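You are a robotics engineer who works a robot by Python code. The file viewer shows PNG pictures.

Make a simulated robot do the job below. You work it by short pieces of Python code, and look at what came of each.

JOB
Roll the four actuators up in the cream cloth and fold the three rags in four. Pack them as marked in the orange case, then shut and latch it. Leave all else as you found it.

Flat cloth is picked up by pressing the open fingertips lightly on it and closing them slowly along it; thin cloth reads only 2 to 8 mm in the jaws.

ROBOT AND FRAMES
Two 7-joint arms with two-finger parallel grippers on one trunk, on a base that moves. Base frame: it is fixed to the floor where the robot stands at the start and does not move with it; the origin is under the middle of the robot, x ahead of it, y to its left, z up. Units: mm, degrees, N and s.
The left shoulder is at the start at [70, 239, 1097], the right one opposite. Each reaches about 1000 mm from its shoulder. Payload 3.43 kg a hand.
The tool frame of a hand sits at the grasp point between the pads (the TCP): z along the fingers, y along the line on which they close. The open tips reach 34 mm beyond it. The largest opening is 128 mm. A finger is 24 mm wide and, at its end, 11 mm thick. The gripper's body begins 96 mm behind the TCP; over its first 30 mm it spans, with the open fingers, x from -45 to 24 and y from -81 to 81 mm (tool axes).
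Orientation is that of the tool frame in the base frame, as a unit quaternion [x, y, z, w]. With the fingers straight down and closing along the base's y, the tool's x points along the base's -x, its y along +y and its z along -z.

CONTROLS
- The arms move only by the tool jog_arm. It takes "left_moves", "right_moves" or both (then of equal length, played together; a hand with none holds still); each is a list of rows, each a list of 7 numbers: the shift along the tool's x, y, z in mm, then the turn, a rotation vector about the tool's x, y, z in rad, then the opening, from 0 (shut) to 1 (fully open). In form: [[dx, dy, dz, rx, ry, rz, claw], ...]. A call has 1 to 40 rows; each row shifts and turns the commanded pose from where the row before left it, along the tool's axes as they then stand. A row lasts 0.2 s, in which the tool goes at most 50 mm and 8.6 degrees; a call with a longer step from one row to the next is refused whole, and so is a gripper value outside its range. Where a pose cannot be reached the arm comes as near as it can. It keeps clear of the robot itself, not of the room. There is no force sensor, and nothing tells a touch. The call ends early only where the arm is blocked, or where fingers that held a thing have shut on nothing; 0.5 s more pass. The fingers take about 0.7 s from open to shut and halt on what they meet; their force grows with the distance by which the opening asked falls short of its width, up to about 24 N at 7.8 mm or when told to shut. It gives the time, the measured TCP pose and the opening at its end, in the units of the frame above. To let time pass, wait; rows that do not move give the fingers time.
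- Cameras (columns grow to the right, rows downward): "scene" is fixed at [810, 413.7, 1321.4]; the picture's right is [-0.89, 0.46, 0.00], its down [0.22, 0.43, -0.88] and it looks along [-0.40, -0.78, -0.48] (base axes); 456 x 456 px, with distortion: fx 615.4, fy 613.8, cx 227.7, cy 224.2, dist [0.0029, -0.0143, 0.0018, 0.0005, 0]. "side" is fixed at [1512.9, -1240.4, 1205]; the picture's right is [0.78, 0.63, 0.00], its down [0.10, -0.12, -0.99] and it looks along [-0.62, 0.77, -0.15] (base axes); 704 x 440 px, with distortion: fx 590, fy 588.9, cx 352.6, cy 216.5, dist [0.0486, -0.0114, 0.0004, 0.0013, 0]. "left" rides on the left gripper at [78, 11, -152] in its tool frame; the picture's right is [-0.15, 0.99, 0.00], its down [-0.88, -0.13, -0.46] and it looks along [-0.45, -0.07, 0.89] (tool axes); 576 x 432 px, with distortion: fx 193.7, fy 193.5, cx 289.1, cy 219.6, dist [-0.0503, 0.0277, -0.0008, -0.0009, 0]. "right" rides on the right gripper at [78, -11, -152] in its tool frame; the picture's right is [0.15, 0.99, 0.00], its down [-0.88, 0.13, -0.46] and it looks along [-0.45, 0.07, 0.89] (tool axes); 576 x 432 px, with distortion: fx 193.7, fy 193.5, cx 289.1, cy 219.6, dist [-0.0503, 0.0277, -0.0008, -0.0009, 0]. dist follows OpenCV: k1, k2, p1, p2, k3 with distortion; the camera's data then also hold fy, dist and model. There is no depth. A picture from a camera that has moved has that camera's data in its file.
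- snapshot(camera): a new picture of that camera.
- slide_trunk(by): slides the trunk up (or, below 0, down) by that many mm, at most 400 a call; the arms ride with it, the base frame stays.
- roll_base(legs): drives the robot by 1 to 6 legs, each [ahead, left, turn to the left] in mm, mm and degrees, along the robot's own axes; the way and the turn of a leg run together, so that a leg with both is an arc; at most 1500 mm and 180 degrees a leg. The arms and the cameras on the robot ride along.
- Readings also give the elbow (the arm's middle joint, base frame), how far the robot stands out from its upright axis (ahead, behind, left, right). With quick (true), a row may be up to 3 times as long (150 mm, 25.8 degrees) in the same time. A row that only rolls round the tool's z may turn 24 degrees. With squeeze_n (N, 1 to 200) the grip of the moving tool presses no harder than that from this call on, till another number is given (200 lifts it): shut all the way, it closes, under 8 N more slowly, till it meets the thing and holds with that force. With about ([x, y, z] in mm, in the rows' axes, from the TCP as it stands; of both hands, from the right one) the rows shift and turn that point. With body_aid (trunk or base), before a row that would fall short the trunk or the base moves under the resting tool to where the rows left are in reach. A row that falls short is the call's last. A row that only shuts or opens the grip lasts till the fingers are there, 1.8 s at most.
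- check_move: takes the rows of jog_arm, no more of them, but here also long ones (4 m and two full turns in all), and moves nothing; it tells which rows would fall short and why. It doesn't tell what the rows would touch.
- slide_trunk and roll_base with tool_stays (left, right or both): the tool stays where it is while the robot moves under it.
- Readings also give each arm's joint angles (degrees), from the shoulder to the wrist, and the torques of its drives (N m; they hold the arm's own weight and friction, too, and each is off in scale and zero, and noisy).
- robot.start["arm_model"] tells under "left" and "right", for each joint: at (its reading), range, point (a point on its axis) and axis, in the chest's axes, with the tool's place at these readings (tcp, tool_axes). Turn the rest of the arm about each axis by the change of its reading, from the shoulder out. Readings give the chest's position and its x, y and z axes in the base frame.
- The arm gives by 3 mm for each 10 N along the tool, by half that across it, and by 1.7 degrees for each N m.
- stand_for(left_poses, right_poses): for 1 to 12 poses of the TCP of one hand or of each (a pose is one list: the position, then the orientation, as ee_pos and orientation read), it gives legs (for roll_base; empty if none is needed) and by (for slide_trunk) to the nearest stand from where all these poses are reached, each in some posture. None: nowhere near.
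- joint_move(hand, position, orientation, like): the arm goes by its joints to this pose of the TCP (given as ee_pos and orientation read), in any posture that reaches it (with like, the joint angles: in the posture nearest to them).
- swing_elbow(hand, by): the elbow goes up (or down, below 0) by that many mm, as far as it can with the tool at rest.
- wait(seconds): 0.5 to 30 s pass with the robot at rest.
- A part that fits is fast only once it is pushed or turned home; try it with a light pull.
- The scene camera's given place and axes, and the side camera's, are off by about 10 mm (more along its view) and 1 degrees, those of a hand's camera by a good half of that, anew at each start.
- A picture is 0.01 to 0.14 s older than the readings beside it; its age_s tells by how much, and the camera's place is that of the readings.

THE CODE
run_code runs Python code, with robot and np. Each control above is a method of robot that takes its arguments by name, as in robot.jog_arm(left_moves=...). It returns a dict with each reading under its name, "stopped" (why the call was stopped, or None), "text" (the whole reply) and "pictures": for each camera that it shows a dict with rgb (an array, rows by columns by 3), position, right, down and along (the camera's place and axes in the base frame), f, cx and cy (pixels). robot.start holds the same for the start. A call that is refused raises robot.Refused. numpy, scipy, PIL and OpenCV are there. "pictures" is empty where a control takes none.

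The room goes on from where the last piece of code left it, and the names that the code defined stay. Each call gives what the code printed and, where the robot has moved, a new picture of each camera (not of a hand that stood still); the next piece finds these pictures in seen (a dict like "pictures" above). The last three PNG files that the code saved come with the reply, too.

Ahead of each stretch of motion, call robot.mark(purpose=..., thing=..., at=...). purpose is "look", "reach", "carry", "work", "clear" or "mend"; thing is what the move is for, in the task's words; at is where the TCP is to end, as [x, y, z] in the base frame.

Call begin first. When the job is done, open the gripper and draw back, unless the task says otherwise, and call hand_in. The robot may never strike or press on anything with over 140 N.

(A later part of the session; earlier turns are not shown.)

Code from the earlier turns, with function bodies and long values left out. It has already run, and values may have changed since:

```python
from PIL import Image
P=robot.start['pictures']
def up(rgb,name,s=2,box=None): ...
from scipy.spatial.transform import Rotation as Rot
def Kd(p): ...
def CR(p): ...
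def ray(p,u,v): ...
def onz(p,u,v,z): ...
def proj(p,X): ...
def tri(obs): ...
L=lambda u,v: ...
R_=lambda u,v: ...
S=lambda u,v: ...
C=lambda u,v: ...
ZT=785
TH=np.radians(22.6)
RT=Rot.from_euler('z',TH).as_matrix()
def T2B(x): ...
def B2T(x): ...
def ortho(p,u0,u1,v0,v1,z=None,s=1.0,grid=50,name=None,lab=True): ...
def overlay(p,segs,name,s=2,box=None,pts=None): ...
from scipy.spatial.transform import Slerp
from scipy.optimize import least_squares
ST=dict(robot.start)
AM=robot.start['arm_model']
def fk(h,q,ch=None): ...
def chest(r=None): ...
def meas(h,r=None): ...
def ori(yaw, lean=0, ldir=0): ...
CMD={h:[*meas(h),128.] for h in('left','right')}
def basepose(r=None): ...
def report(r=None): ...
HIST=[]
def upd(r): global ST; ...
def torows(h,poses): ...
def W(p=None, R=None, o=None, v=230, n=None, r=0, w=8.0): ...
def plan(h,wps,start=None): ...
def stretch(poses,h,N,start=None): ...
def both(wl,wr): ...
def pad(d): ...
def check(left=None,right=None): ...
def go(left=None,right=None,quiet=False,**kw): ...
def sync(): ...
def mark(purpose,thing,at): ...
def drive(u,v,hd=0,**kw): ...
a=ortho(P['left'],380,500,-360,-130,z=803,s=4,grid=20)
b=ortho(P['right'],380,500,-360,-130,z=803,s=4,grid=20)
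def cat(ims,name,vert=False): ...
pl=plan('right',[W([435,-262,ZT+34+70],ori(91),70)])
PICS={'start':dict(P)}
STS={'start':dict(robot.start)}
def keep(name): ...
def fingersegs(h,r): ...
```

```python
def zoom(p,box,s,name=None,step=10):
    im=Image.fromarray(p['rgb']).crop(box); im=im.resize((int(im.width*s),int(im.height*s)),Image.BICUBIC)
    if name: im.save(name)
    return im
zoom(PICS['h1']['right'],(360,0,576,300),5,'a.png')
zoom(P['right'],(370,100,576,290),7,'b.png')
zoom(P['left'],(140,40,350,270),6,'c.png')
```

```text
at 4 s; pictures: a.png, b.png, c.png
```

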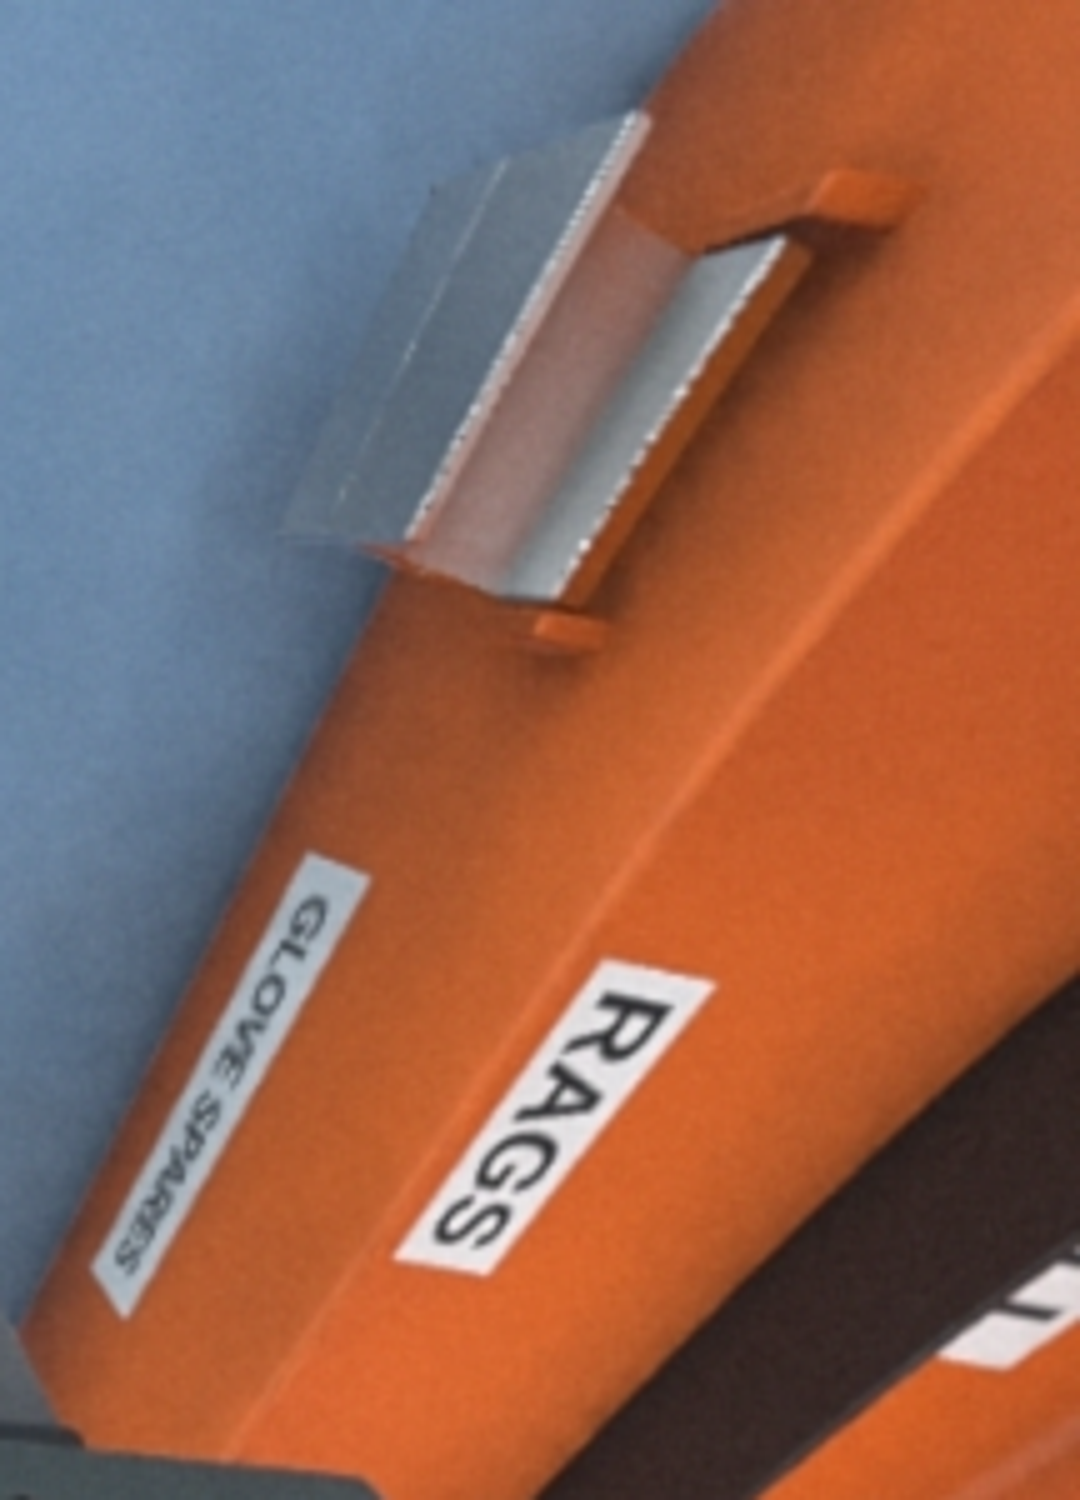

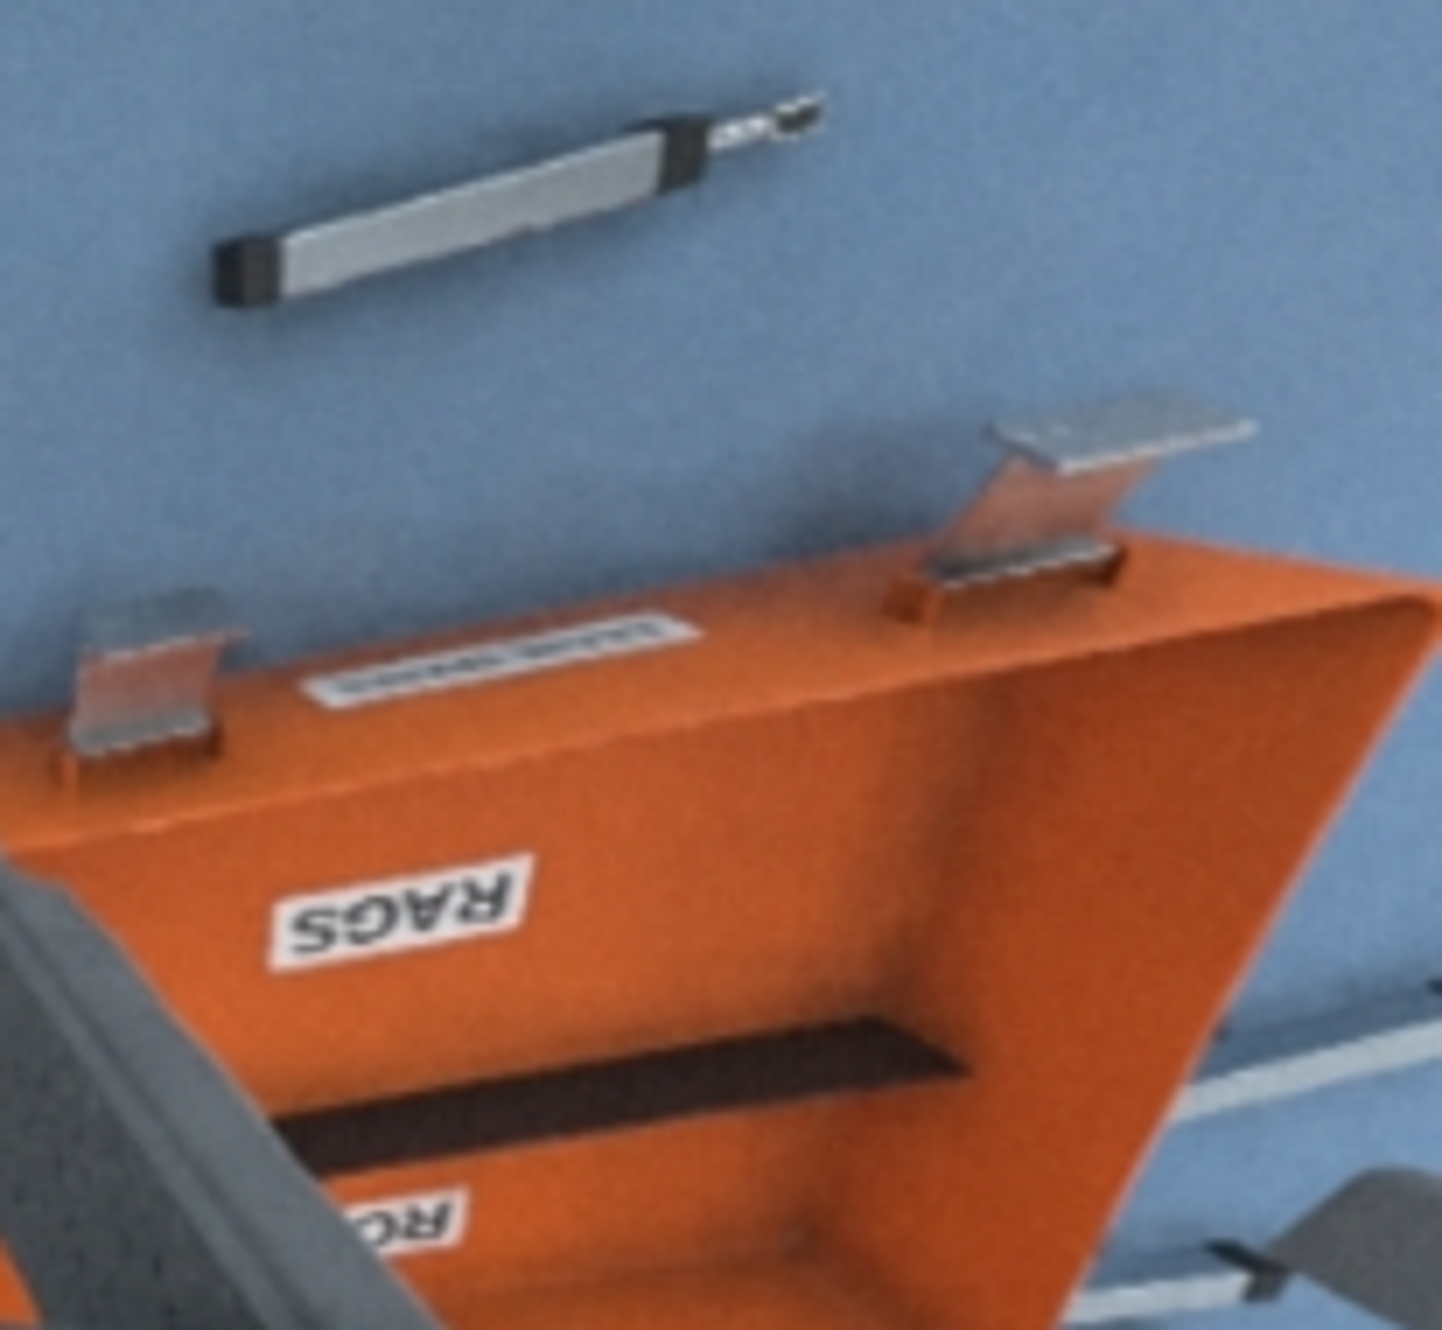

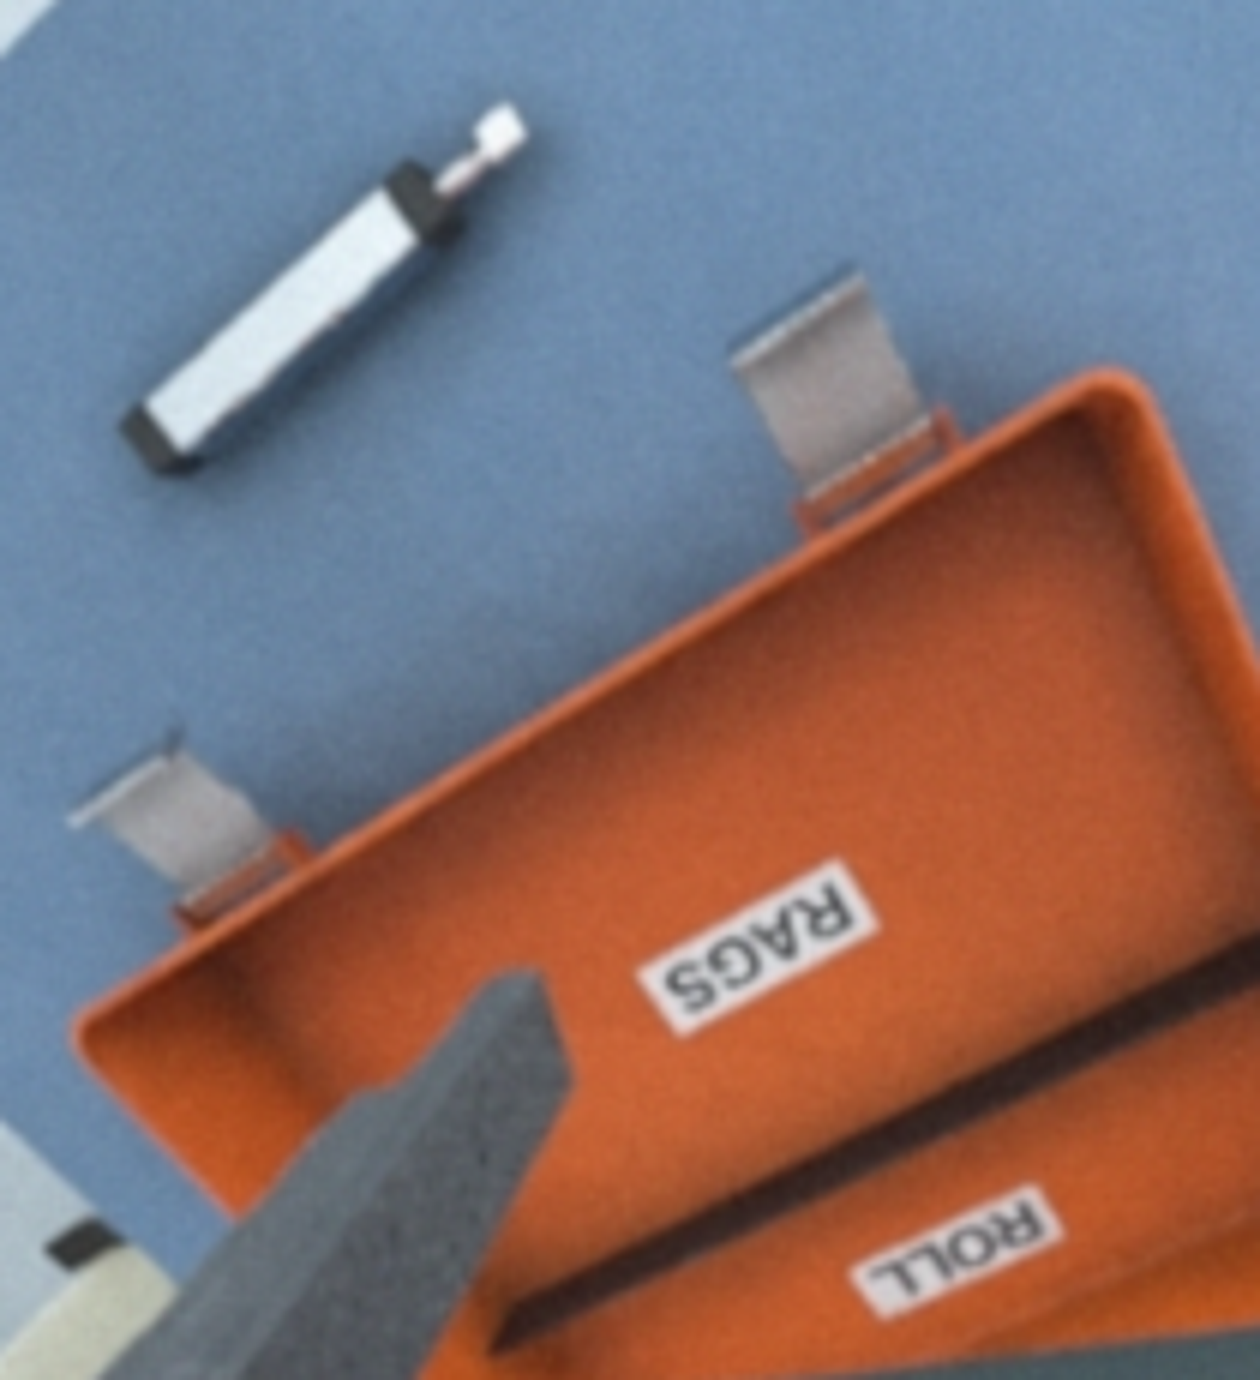

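```python
CAL={c:np.zeros(6) for c in('left','right','scene','side')}
def fix(p,c,cal=None):
    x=(cal or CAL)[c]; q=dict(p); M=CR(p)
    U,_,Vt=np.linalg.svd(M); M=U@Vt
    q['position']=np.array(p['position'])+M@x[:3]; M2=M@Rot.from_rotvec(np.radians(x[3:])).as_matrix()
    q['right'],q['down'],q['along']=M2.T; return q
OBS=[]  # (shot,cam,name,u,v)
def add(shot,cam,x0,y0,s,**pts):
    for n,(a,b) in pts.items(): OBS.append((shot,cam,n,x0+a/s-.5,y0+b/s-.5))
add('h1','right',360,0,5,Ga=(604,957),Gb=(717,981),Gc=(489,1276),Gd=(393,1258),Oc=(1005,1370),Va=(310,851),Vb=(371,878),Vc=(126,1319),Vd=(91,1270),LLl=(643,115),LLr=(411,540))
add('start','right',370,100,7,Ga=(536,853),Gb=(521,926),Gc=(270,972),Gd=(277,900),Oa=(469,1189),Ob=(461,1243),Va=(657,613),Vb=(706,633),Vc=(329,709),Vd=(299,684),A1a=(666,131),A1b=(657,192),A1c=(280,298),A1d=(283,238),LLl=(1255,425),LLr=(1060,470),LRl=(243,633),LRr=(90,657))
add('start','left',140,40,6,Ga=(840,858),Gb=(881,924),Gc=(683,1038),Gd=(636,975),Oa=(1036,1185),Ob=(1065,1234),Oc=(885,1319),A1a=(384,188),A1b=(419,241),A1c=(181,452),A1d=(146,402),LLl=(861,279),LLr=(732,362),LRl=(172,758),LRr=(70,825))
add('h1','right',190,100,7,A1a=(667,421),A1b=(773,434),A1c=(679,988),A1d=(589,978))
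add('start','scene',100,270,5,LLr=(1010,682),LLl=(1177,783),LRr=(213,189),LRl=(327,256),A1a=(1003,511),A1b=(972,537))
add('start','left',0,0,2.5,TC=(112,353));add('start','right',0,0,2.5,TC=(679,305));add('start','side',240,180,4,TC=(73,533));add('start','scene',0,0,1,TC=(147.5,255.3))
add('start','side',330,100,5,LLl=(277,727),LRl=(147,820))
TOBS=[] # (shot,cam,hand,toolpoint,u,v,weight)
def addt(shot,cam,hand,x0,y0,s,lst,w=1):
    for X,(a,b) in lst: TOBS.append((shot,cam,hand,X,x0+a/s-.5,y0+b/s-.5,w))
addt('h1','right','right',190,100,7,[((12,-28,34),(497,643)),((12,28,34),(880,697)),((-12,28,34),(850,830))])
addt('start','right','right',180,160,7,[((12,-64,34),(320,190)),((-12,-64,34),(320,335)),((12,64,34),(1183,310)),((-12,64,34),(1141,442))])
addt('start','left','left',180,160,7,[((12,-64,34),(350,287)),((-12,-64,34),(391,418)),((12,64,34),(1208,162)),((-12,64,34),(1203,312))])
addt('start','scene','left',100,270,5,[((-12,-64,34),(322,104)),((12,-64,34),(445,73))],.5)
addt('start','side','left',330,100,5,[((0,-69,34),(389,493)),((0,69,34),(531,469))],.7)
addt('start','side','right',100,40,3,[((0,69,34),(646,503))],.7)
SCR={'right':[(368,701),(536,720),(917,760),(1058,772)],'left':[(390,741),(533,726),(914,683),(1079,662)]}
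# table edges: (shot,cam,edge,u,v)
EOBS=[]
def adde(shot,cam,x0,y0,s,edge,lst):
    for a,b in lst: EOBS.append((shot,cam,edge,x0+a/s-.5,y0+b/s-.5))
adde('h1','right',190,100,7,'F',[(138,60),(143,500),(150,1000)])
adde('start','right',0,0,2.5,'F',[(679,305),(1439,65)]); adde('start','left',0,0,2.5,'F',[(112,353),(462,5)])
adde('start','scene',100,270,5,'F',[(447,30),(910,260),(1348,481)]); adde('start','side',240,180,4,'F',[(73,533),(660,139)])
adde('start','side',240,180,4,'B',[(1338,166),(1558,675)]);adde('start','left',0,0,2.5,'B',[(1195,635),(1439,540)])
def solveBA(verbose=True):
    global CAL,PTS,TAB
    names=sorted({o[2] for o in OBS}); cams=list(CAL)
    X0=[tri([(fix(PICS[s][c],c),u,v) for s,c,n,u,v in OBS if n==nm])[0] for nm in names]
    x0=np.concatenate([np.concatenate([CAL[c] for c in cams]),[785,343,1110,0],[24,-100,27,50],np.ravel(X0)])
    def res(x):
        cal={c:x[6*i:6*i+6] for i,c in enumerate(cams)}; zt,uf,ub,da=x[24:28]; xs,zs,y1,y2=x[28:32]; X=dict(zip(names,x[32:].reshape(-1,3))); out=[]
        F={}
        def f(s,c):
            if (s,c) not in F: F[s,c]=fix(PICS[s][c],c,cal)
            return F[s,c]
        for s,c,n,u,v in OBS: out+=list((proj(f(s,c),X[n])[0]-[u,v])/(.5 if c in('left','right') else .8))
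        def tp(s,h,Xt): return np.array(STS[s][h+'_ee_pos'])+Rot.from_quat(STS[s][h+'_orientation']).apply(Xt)
        for s,c,h,Xt,u,v,w in TOBS: out+=list((proj(f(s,c),tp(s,h,Xt))[0]-[u,v])*w/.5)
        for h in SCR:
            for (a,b),y in zip(SCR[h],(-y2,-y1,y1,y2)): out+=list((proj(f('start',h),tp('start',h,[xs,y,zs]))[0]-[a/2.5-.5,b/2.5-.5])/.7)
        a=TH+np.radians(da); n=np.array([np.cos(a),np.sin(a),0]); t=np.array([-n[1],n[0],0])
        for s,c,e,u,v in EOBS:
            o,r=ray(f(s,c),u,v); p0=n*(uf if e=='F' else ub)+[0,0,zt]; N=np.cross(t,p0-o); N/=np.linalg.norm(N); out.append(r@N*f(s,c)['f']/.6)
        for nm in names:
            if nm.startswith('T'): out.append((X[nm][2]-zt)/.7)
        for c in cams:
            sg=(4,.4) if c in('left','right') else (8,.7); out+=list(cal[c][:3]/sg[0])+list(cal[c][3:]/sg[1])
        out.append((xs-24)/2)
        if 'ZTOUCH' in globals(): out.append((zt-ZTOUCH)/.5)
        return np.array(out)
    so=least_squares(res,x0,loss='soft_l1',x_scale=1.0)
    x=so.x; CAL={c:x[6*i:6*i+6] for i,c in enumerate(cams)}; TAB=x[24:28]; PTS={n:B2T(p) for n,p in zip(names,x[32:].reshape(-1,3))}
    if verbose:
        print('rms',np.sqrt(np.mean(so.fun**2)),'max',np.abs(so.fun).max(),np.abs(so.fun).argmax()); print({c:v.round(2).tolist() for c,v in CAL.items()}); print('table',TAB,'screw',x[28:32])
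        cov=np.linalg.inv(so.jac.T@so.jac); print('sd zt',np.sqrt(cov[24,24]))
        for n in names: print(n,PTS[n],end='; ')
solveBA()
```

```text
rms 0.5993947856010844 max 2.712927822265691 182
{'left': [-1.56, 5.02, -3.97, 0.48, -0.16, 0.19], 'right': [1.94, -1.6, -2.95, -0.38, 0.27, 0.0], 'scene': [2.88, 5.85, -10.28, 0.09, 0.07, -0.69], 'side': [-0.25, -1.32, -7.11, 0.31, -0.44, -0.06]}
table [ 796.   341.1 1101.     0.2] screw [  22.7 -103.3   29.1   53.1]
sd zt 1.5090753162318655
A1a [ 425.3 -215.8  814.2]; A1b [ 440.5 -215.1  815.2]; A1c [ 443.3 -314.7  813.7]; A1d [ 427.4 -314.6  813.9]; Ga [ 660.4 -211.7  803.3]; Gb [ 690.6 -212.7  803.1]; Gc [ 689.4 -303.5  802.8]; Gd [ 658.2 -302.4  803. ]; LLl [ 522.8 -113.9  872.7]; LLr [ 521.6 -153.   872.4]; LRl [ 516.2 -353.   871.2]; LRr [ 514.  -394.7  870.1]; Oa [ 821.7 -216.9  802. ]; Ob [ 849.8 -217.9  803.5]; Oc [ 848.3 -308.   803.2]; TC [ 343.6 -573.2  796. ]; Va [ 565.8 -199.1  820.7]; Vb [ 566.1 -199.8  839.6]; Vc [ 563.6 -309.8  838.8]; Vd [ 562.  -309.   820.9];
at 4 s; pictures: none, as the robot has not moved
```

```python
ZT=796.
def cam(c,shot=None): return fix((PICS[shot] if shot else seen)[c],c)
r=go(right=plan('right',[W([434.3,-262,ZT+34+5],ori(91.4),56,v=120)]))
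r=go(right=plan('right',[W(o=0,n=1)]),squeeze_n=20)
keep('g1')
```

```text
t 4.6 stopped None base [ -3.1  -2.  -22.6] chest z 1094.8
left tcp [ 638.1 -169.5 1060.5] tip [ 638.  -169.4 1026.5] err [0.3 0.6 0.1] rerr 0.0 open 128.1 q [101.1, 19.7, -75.5, 79.7, -82.7, 109.6, -117.4] elb [ 574.6  144.3 1183. ]
   tau [20.8, -1.93, 14.57, -4.19, 0.09, -0.23, -0.48]
right tcp [ 433.3 -261.4  836.1] tip [ 433.2 -261.5  802.1] err [-1.   0.6  1.1] rerr 0.2 open 55.9 q [95.0, 27.3, -99.5, 117.9, -89.6, 81.7, -23.9] elb [ 272.9 -554.4 1124. ]
   tau [25.54, -0.95, 10.03, 3.91, -0.11, -0.13, -0.07]
t 5.9 stopped None base [ -3.1  -2.  -22.6] chest z 1094.9
left tcp [ 637.8 -169.6 1060.5] tip [ 637.8 -169.5 1026.5] err [0.  0.5 0.1] rerr 0.0 open 128.1 q [101.1, 19.6, -75.5, 79.7, -82.7, 109.6, -117.5] elb [ 574.6  144.3 1183. ]
   tau [20.21, -0.99, 14.07, -4.12, -0.02, -0.29, -0.46]
right tcp [ 433.2 -261.   836.2] tip [ 433.  -261.1  802.2] err [-1.1  1.   1.2] rerr 0.2 open 17.9 q [94.9, 27.2, -99.5, 117.8, -89.5, 81.7, -23.9] elb [ 272.9 -554.4 1124. ]
   tau [24.13, -1.58, 9.86, 3.52, -0.17, -0.1, -0.02]
at 6 s; pictures: scene, right, side
```

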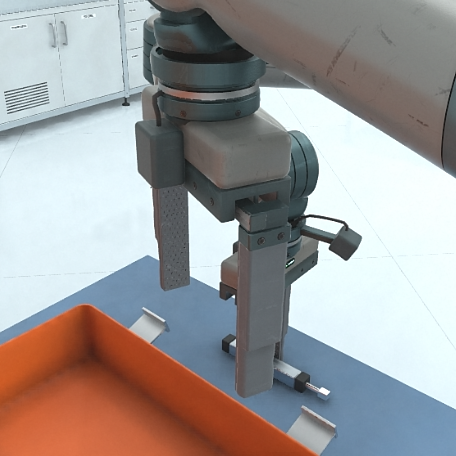

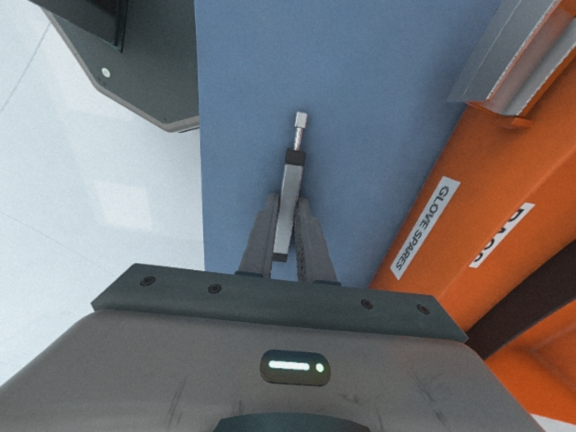

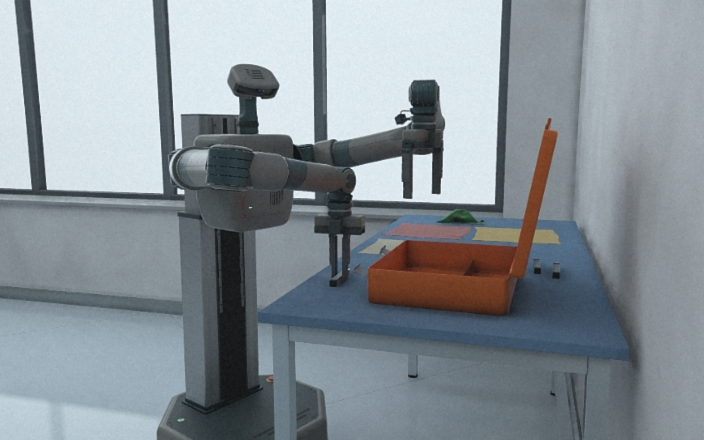

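```python
def ride(r_old):
    # carry the commanded poses along with base/trunk motion
    for h in CMD:
        p0,R0=meas(h,r_old); p1,R1=meas(h); D=R1*R0.inv()
        CMD[h]=[p1+D.apply(CMD[h][0]-p0),D*CMD[h][1],CMD[h][2]]
def trunk(by,**kw):
    o=dict(ST); upd(robot.slide_trunk(by=by,**kw)); ride(o)
def base(u,v,hd=0,**kw):
    loc,dh=drive(u,v,hd); a=np.radians(dh)/2
    if abs(a)>1e-4: loc=np.array([[np.cos(a),np.sin(a)],[-np.sin(a),np.cos(a)]])@loc*a/np.sin(a)
    o=dict(ST); upd(robot.roll_base(legs=[[float(loc[0]),float(loc[1]),float(dh)]],**kw)); ride(o)
mark('carry','actuator',[610,220,ZT+42])
trunk(80)
go(right=plan('right',[W([330,-86,1000],ori(67.4))]),quiet=True)
base(260,110,0)
report()
```

```text
t 12.1 stopped None base [265.8 111.1  -0.5] chest z 1176.2
left tcp [ 920.7  196.9 1140.5] tip [ 920.6  197.  1106.5] err [-0.5  0.9  0.9] rerr 0.1 open 128.1 q [101.1, 19.8, -75.8, 79.9, -82.6, 109.4, -117.4] elb [ 743.   463.  1264.1]
   tau [20.86, -1.04, 14.11, -4.34, -0.09, -0.3, -0.47]
right tcp [ 602.1  157.8 1001.3] tip [602.1 157.6 967.3] err [-1.7  1.5  1.4] rerr 0.4 open 17.9 q [103.9, 5.4, -90.4, 129.6, -78.7, 82.3, 33.5] elb [ 752.4 -138.8 1280. ]
   tau [22.37, 0.34, 9.46, 2.27, -0.24, -0.08, -0.11]
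at 12 s; pictures: scene, right, left, side
```

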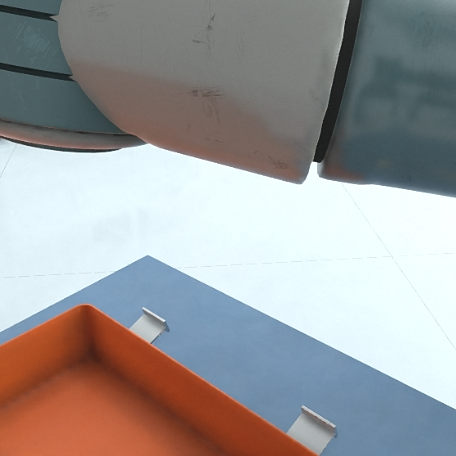

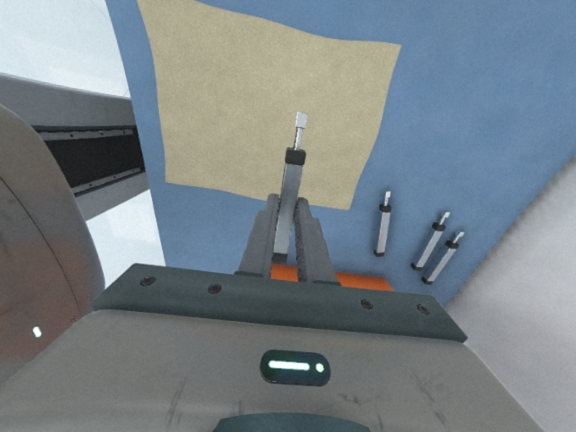

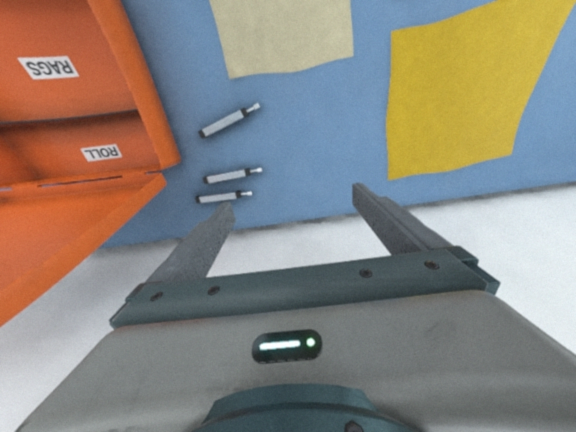

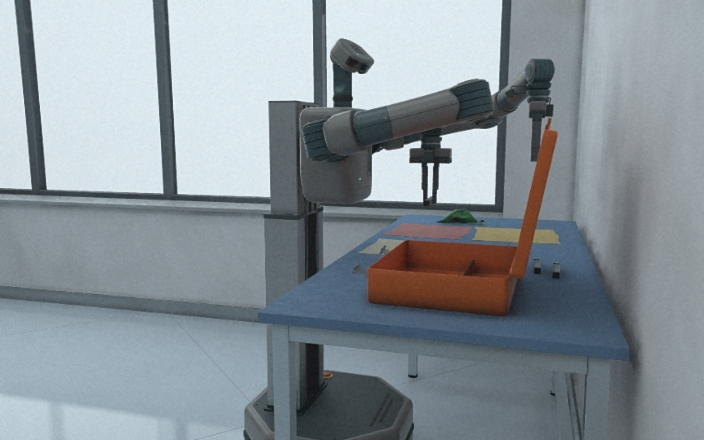

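```python
keep('s2')
ortho(cam('right'),320,1120,-120,480,s=1.6,name='a.png')
ortho(cam('left'),620,1120,-400,900,s=1.3,name='b.png')
a=ortho(cam('right'),780,1050,-100,200,z=814,s=2.7,grid=20); b=ortho(cam('left'),780,1050,-100,200,z=814,s=2.7,grid=20); cat([a,b],'c.png')
```

```text
at 12 s; pictures: a.png, b.png, c.png
```

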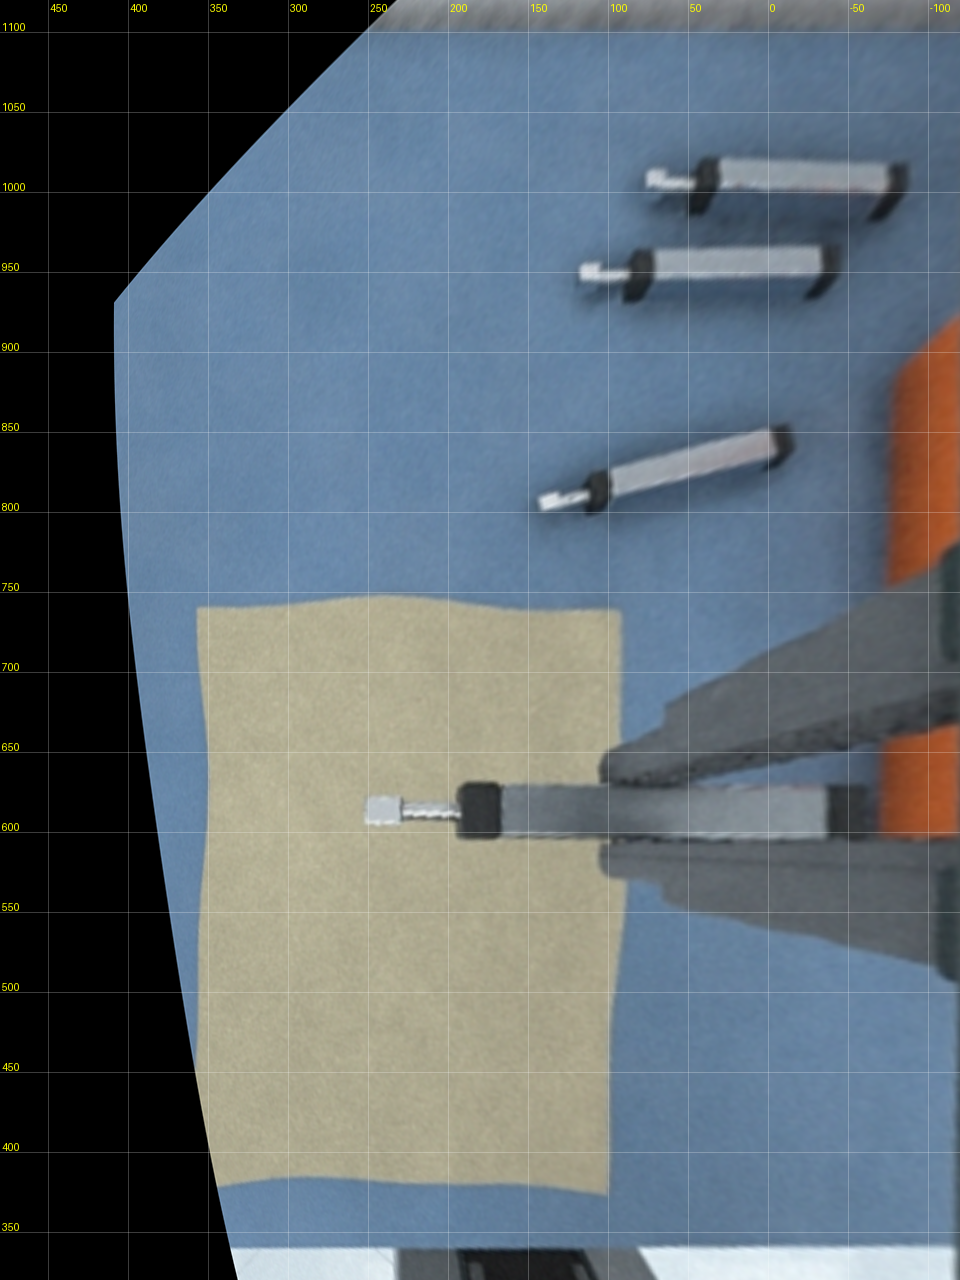

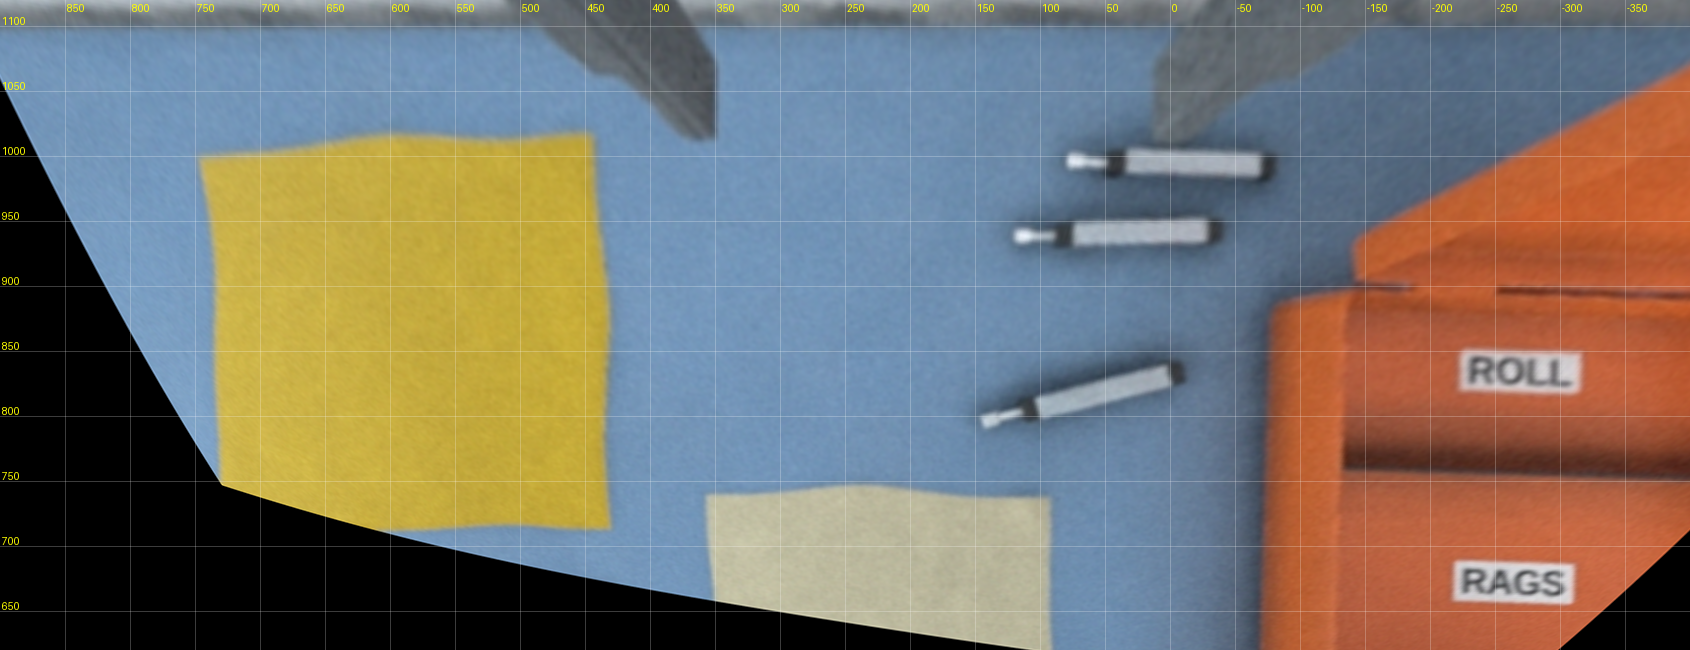

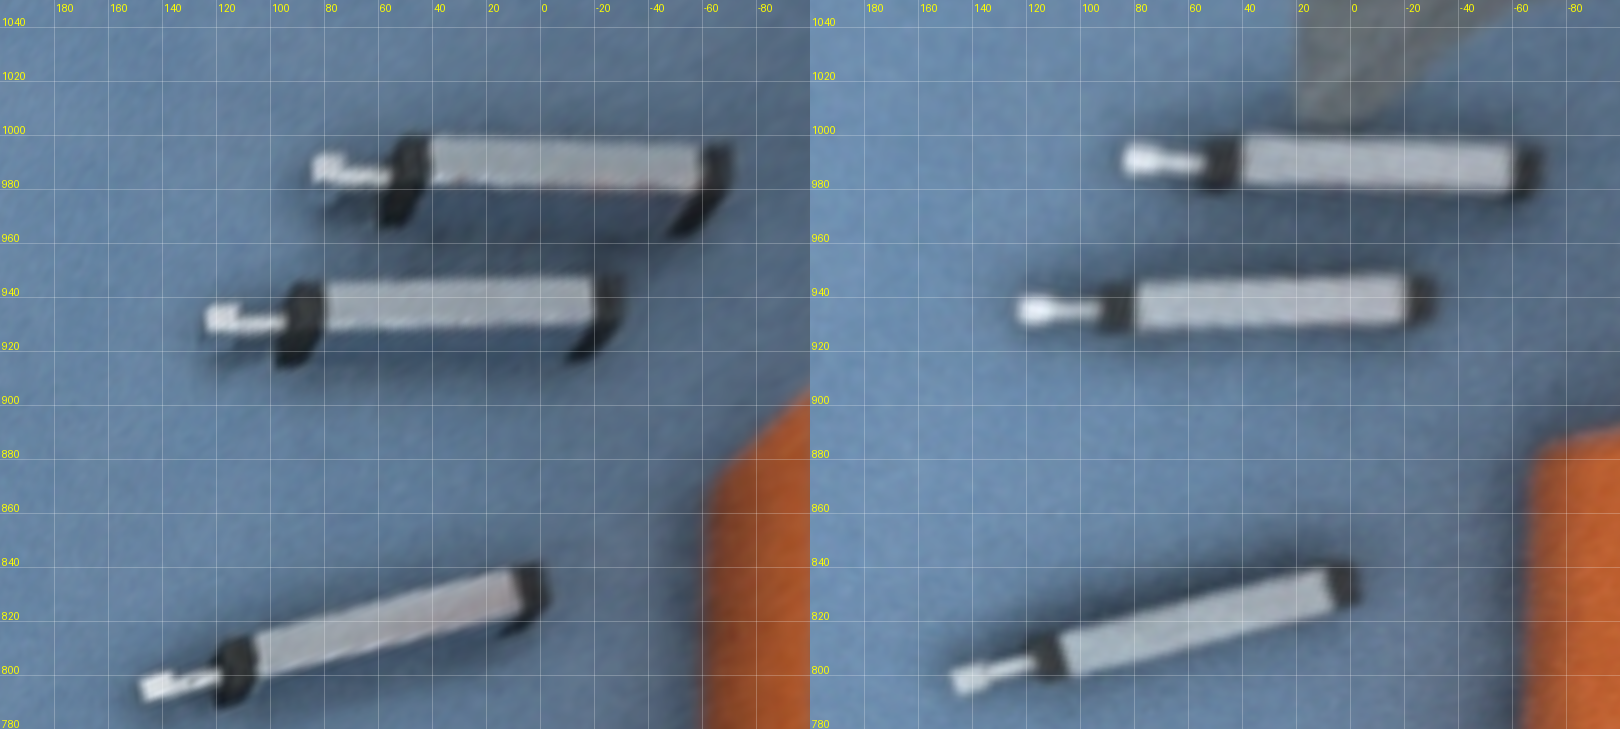

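```python
def TP(tip,R,**kw): return W(np.array(tip,float)-34*R.as_matrix()[:,2],R,**kw)
def seq(h,*parts):
    out=[];s=None
    for wps in parts:
        out+=plan(h,wps,s); s=out[-1]
    return out
RA3=ori(-88.7,10,90)
pr=plan('right',[TP([591.5,212,ZT+45],ori(90),r=25),TP([591.5,212,ZT+7.0],ori(90),v=80)])
pl=plan('left',[TP([935,110,ZT+130],RA3,o=44,r=60),TP([937.5,36,ZT+36],RA3)])
check(pl,pr)
mark('carry','actuator',[591,212,ZT+41])
r=go(left=pl,right=stretch(pr,'right',max(len(pl),len(pr))))
```

```text
16 rows: every row is in reach
t 15.8 stopped None base [265.8 111.1  -0.5] chest z 1176.7
left tcp [937.7  42.9 866.4] tip [937.7  37.  832.9] err [0.2 1.  0.9] rerr 0.0 open 44.1 q [84.9, 7.9, -93.6, 72.9, -89.5, 75.2, -23.9] elb [ 764.8  374.9 1137. ]
   tau [20.86, -1.25, 14.52, -2.62, 0.05, -0.52, -0.39]
right tcp [590.2 213.  837.8] tip [590.2 212.8 803.8] err [-1.3  1.   0.8] rerr 0.5 open 17.9 q [89.2, -4.9, -107.0, 121.9, -99.9, 76.5, 38.3] elb [ 760.2  -63.  1162. ]
   tau [21.75, -1.16, 9.92, 5.22, -0.17, -0.03, -0.08]
at 16 s; pictures: scene, right, left, side
```

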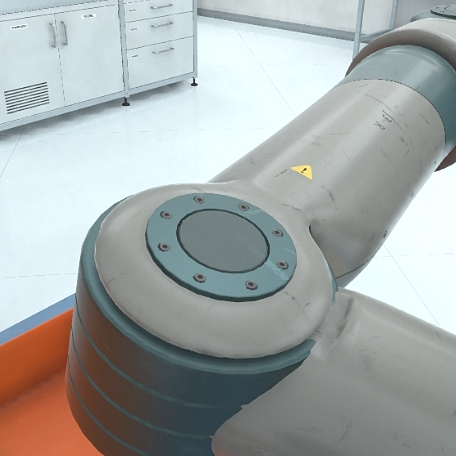

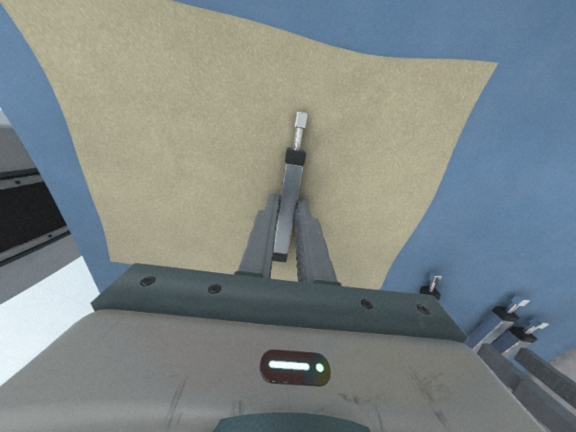

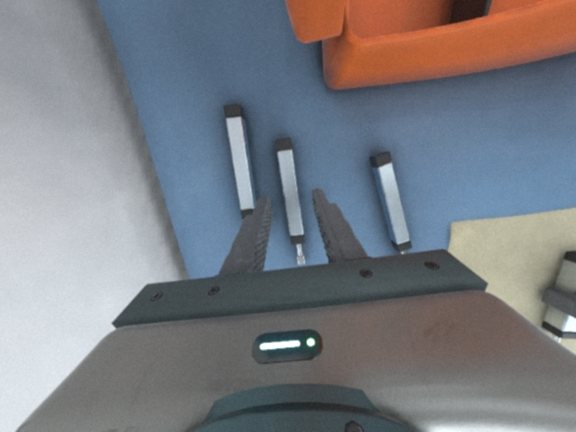

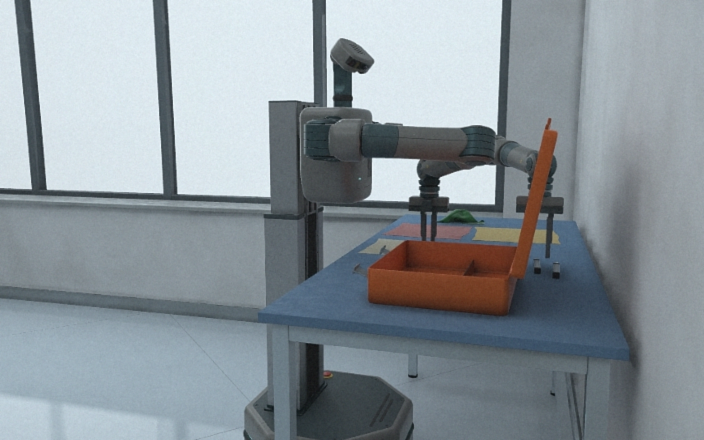

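```python
keep('p1')
mark('reach','second actuator',[937.5,42,ZT+39])
pr=seq('right',[W(o=34,n=2)],[TP([591,212,ZT+75],ori(90),r=40),TP([620,-70,ZT+150],ori(90),o=50)])
pl=seq('left',[TP([937.5,35,ZT+5.5],RA3,v=100)],[W(n=1)],[W(o=0,n=2)],[W(n=3)])
go(left=pl,right=pr,squeeze_n=20)
```

```text
t 18.8 stopped None base [265.8 111.1  -0.5] chest z 1175.9
left tcp [936.8  41.  836. ] tip [936.7  35.2 802.5] err [-0.7  0.1  1. ] rerr 0.3 open 17.9 q [83.3, 7.4, -95.7, 71.7, -90.0, 72.7, -24.5] elb [ 763.3  371.2 1123. ]
   tau [21.81, -1.78, 15.35, -2.74, 0.07, -0.49, -0.41]
right tcp [610.8  14.4 959.5] tip [610.7  14.2 925.5] err [ -9.2  84.4 -20.5] rerr 0.4 open 46.7 q [102.0, 26.9, -98.0, 144.5, -85.7, 80.2, 26.3] elb [ 723.9 -295.9 1254. ]
   tau [20.56, -1.52, 8.28, 3.09, -0.14, -0.02, -0.02]
at 19 s; pictures: scene, right, left, side
```

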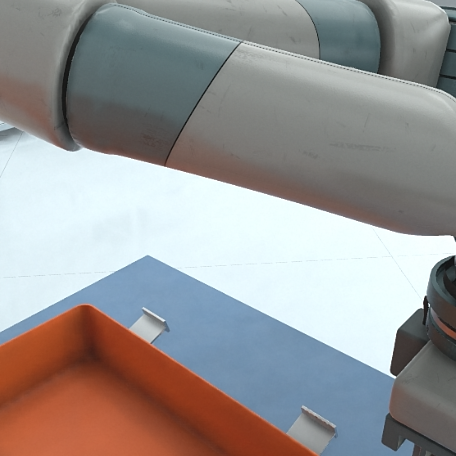

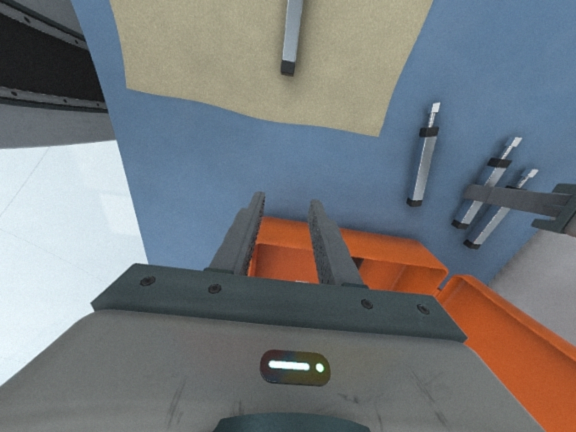

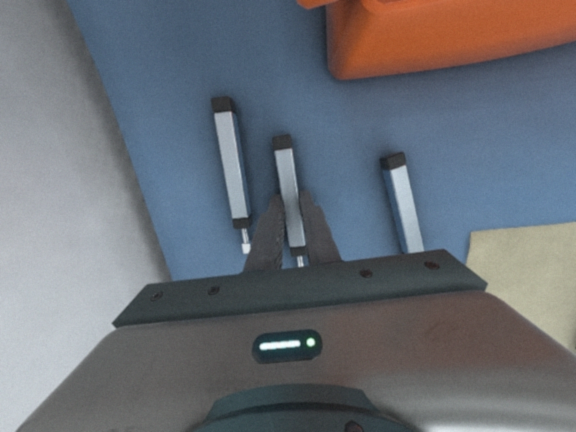

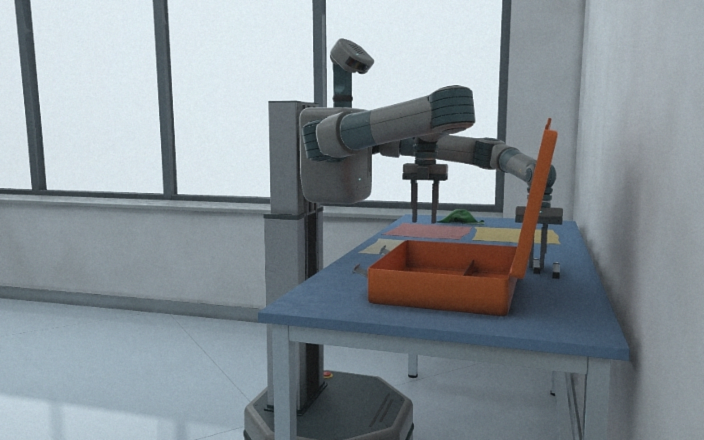

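```python
print(ST['text'])
for q4 in (2,20,40,60,90,120,135,144):
    q=list(AM['left']['at']);q[3]=q4;t,R,pts=fk('left',q);print(q4,np.linalg.norm(pts[5]-pts[1]).round(),end='; ')
CMD['right']=[*meas('right'),46.7]
RP=ori(-90,10,90)
pl=plan('left',[TP([937.5,45,ZT+60],RA3,r=35),TP([640,210,ZT+65],RP,r=35),TP([623.5,215,ZT+8],RP,v=100)])
check(pl)
pl=plan('left',[TP([937.5,45,ZT+60],RA3,r=35),TP([640,210,ZT+65],RP,r=35),TP([590,215,ZT+27],RP,v=100)])
check(pl)
```

```text
t: 18.8
left_ee_pos: [849.1, 397.9, 836.0]
left_orientation: [0.835, -0.544, 0.07, 0.05]
left_opening: 17.9
left_joint angles: [83.3, 7.4, -95.7, 71.7, -90.0, 72.7, -24.5]
left_joint torques: [21.81, -1.78, 15.35, -2.74, 0.07, -0.49, -0.41]
left_elbow: [562.0, 636.0, 1123.0]
right_ee_pos: [558.4, 248.0, 959.5]
right_orientation: [0.556, 0.831, -0.003, 0.001]
right_opening: 46.7
right_joint angles: [102.0, 26.9, -98.0, 144.5, -85.7, 80.2, 26.3]
right_joint torques: [20.56, -1.52, 8.28, 3.09, -0.14, -0.02, -0.02]
right_elbow: [782.0, 5.0, 1254.0]
right hand out of reach, approached as far as the arm can: row 9 (row 9: joint 4 at its end (1 is at the shoulder); short by 22.0 mm and 0.0 degrees)
left joints allow a turn about the tool's z of: [140.0, -190.0]
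right joints allow a turn about the tool's z of: [140.0, -190.0]
trunk travel left (down, up): [-657.0, 283.0]
robot x, y, heading: [202.7, 204.7, 22.1]
stands out: [740.0, 300.0, 340.0, 480.0]
chest position: [208.7, 206.1, 1175.9]
chest axes: [[0.9251, 0.3796, -0.0046], [-0.3796, 0.9251, 0.0006], [0.0044, 0.0012, 1.0]]
2 766.0; 20 765.0; 40 742.0; 60 697.0; 90 591.0; 120 446.0; 135 363.0; 144 311.0; 13 rows: every row is in reach
13 rows: left hand would fall short: row 10, 11, 12, 13 (row 10: joint 4 at its end (1 is at the shoulder); short by 4.0 mm and 0.0 degrees; the last pose is in reach with the trunk moved by 100.0 mm; with body_aid the robot looks for a place from which the rows are in reach)
at 19 s; pictures: scene, side
```

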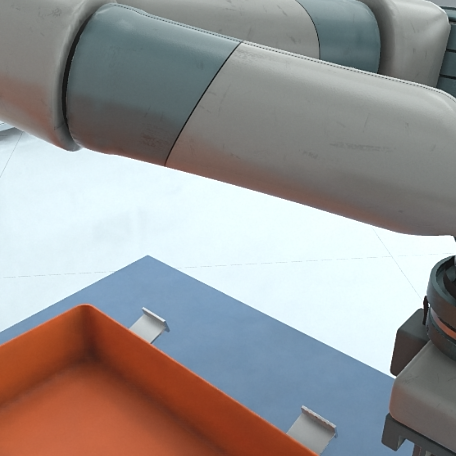

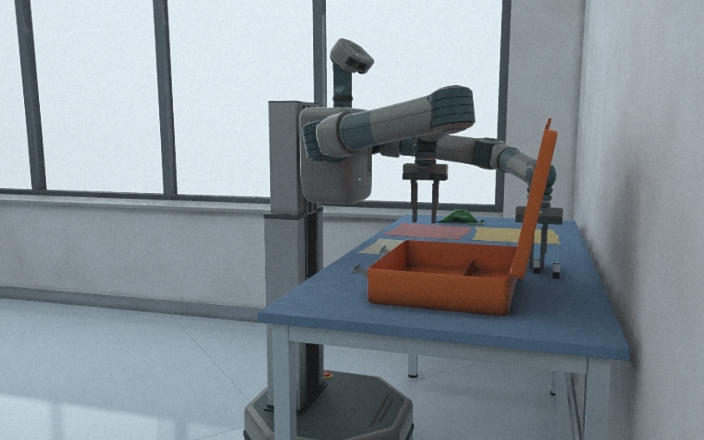

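```python
def go(left=None,right=None,quiet=False,chk=True,**kw):
    d,N=pad(dict(left=left,right=right))
    if chk:
        dd=d if N<=40 else {h:[v[int(round(i))] for i in np.linspace(0,N-1,40)] for h,v in d.items()}
        t=robot.check_move(**{h+'_moves':torows(h,v) for h,v in dd.items()})['text']
        if 'every row is in reach' not in t or 'short' in t: raise RuntimeError('not moved: '+t)
    k=int(np.ceil(N/40)); cuts=np.linspace(0,N,k+1).astype(int)
    for i,j in zip(cuts[:-1],cuts[1:]):
        r=upd(robot.jog_arm(**{h+'_moves':torows(h,v[i:j]) for h,v in d.items()},**kw))
        for h,v in d.items(): CMD[h]=list(v[j-1])
        extra=[l for l in r['text'].split('\n') if not l.startswith(('t:','left_','right_','trunk travel','robot x','stands out','chest ','left joints allow','right joints allow'))]
        if extra: print('NOTE',extra)
        if r['stopped'] or 'out of reach' in r['text']:
            print('STOPPED'); report()
            for h in d: CMD[h]=[*meas(h),CMD[h][2]]
            raise RuntimeError('stopped')
    if not quiet: report()
    return r
mark('carry','second actuator',[623.5,221,ZT+41])
pl=plan('left',[TP([937.5,45,ZT+60],RA3,r=35),TP([630,212,ZT+60],RP,r=30),TP([624.5,214,ZT+30],RP,v=100)])
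go(left=pl)
keep('p2')
ortho(cam('left'),560,680,120,320,z=ZT+20,s=5,grid=20,name='a.png')
```

```text
t 21.8 stopped None base [265.8 111.1  -0.5] chest z 1175.7
left tcp [625.  220.7 860.2] tip [624.9 214.6 826.7] err [0.5 0.8 0.7] rerr 0.3 open 17.9 q [83.7, 38.8, -101.4, 144.4, -108.4, 75.5, 17.7] elb [ 690.2  591.2 1131. ]
   tau [13.87, -0.84, 12.78, -2.09, 0.03, -0.48, -0.45]
right tcp [611.2  15.  959.6] tip [611.1  14.8 925.6] err [0.4 0.6 0.1] rerr 0.0 open 46.7 q [101.9, 27.0, -98.0, 144.3, -85.6, 80.2, 26.0] elb [ 723.5 -296.8 1254. ]
   tau [20.48, -1.02, 8.07, 2.99, -0.17, 0.0, -0.09]
at 22 s; pictures: scene, left, side, a.png
```

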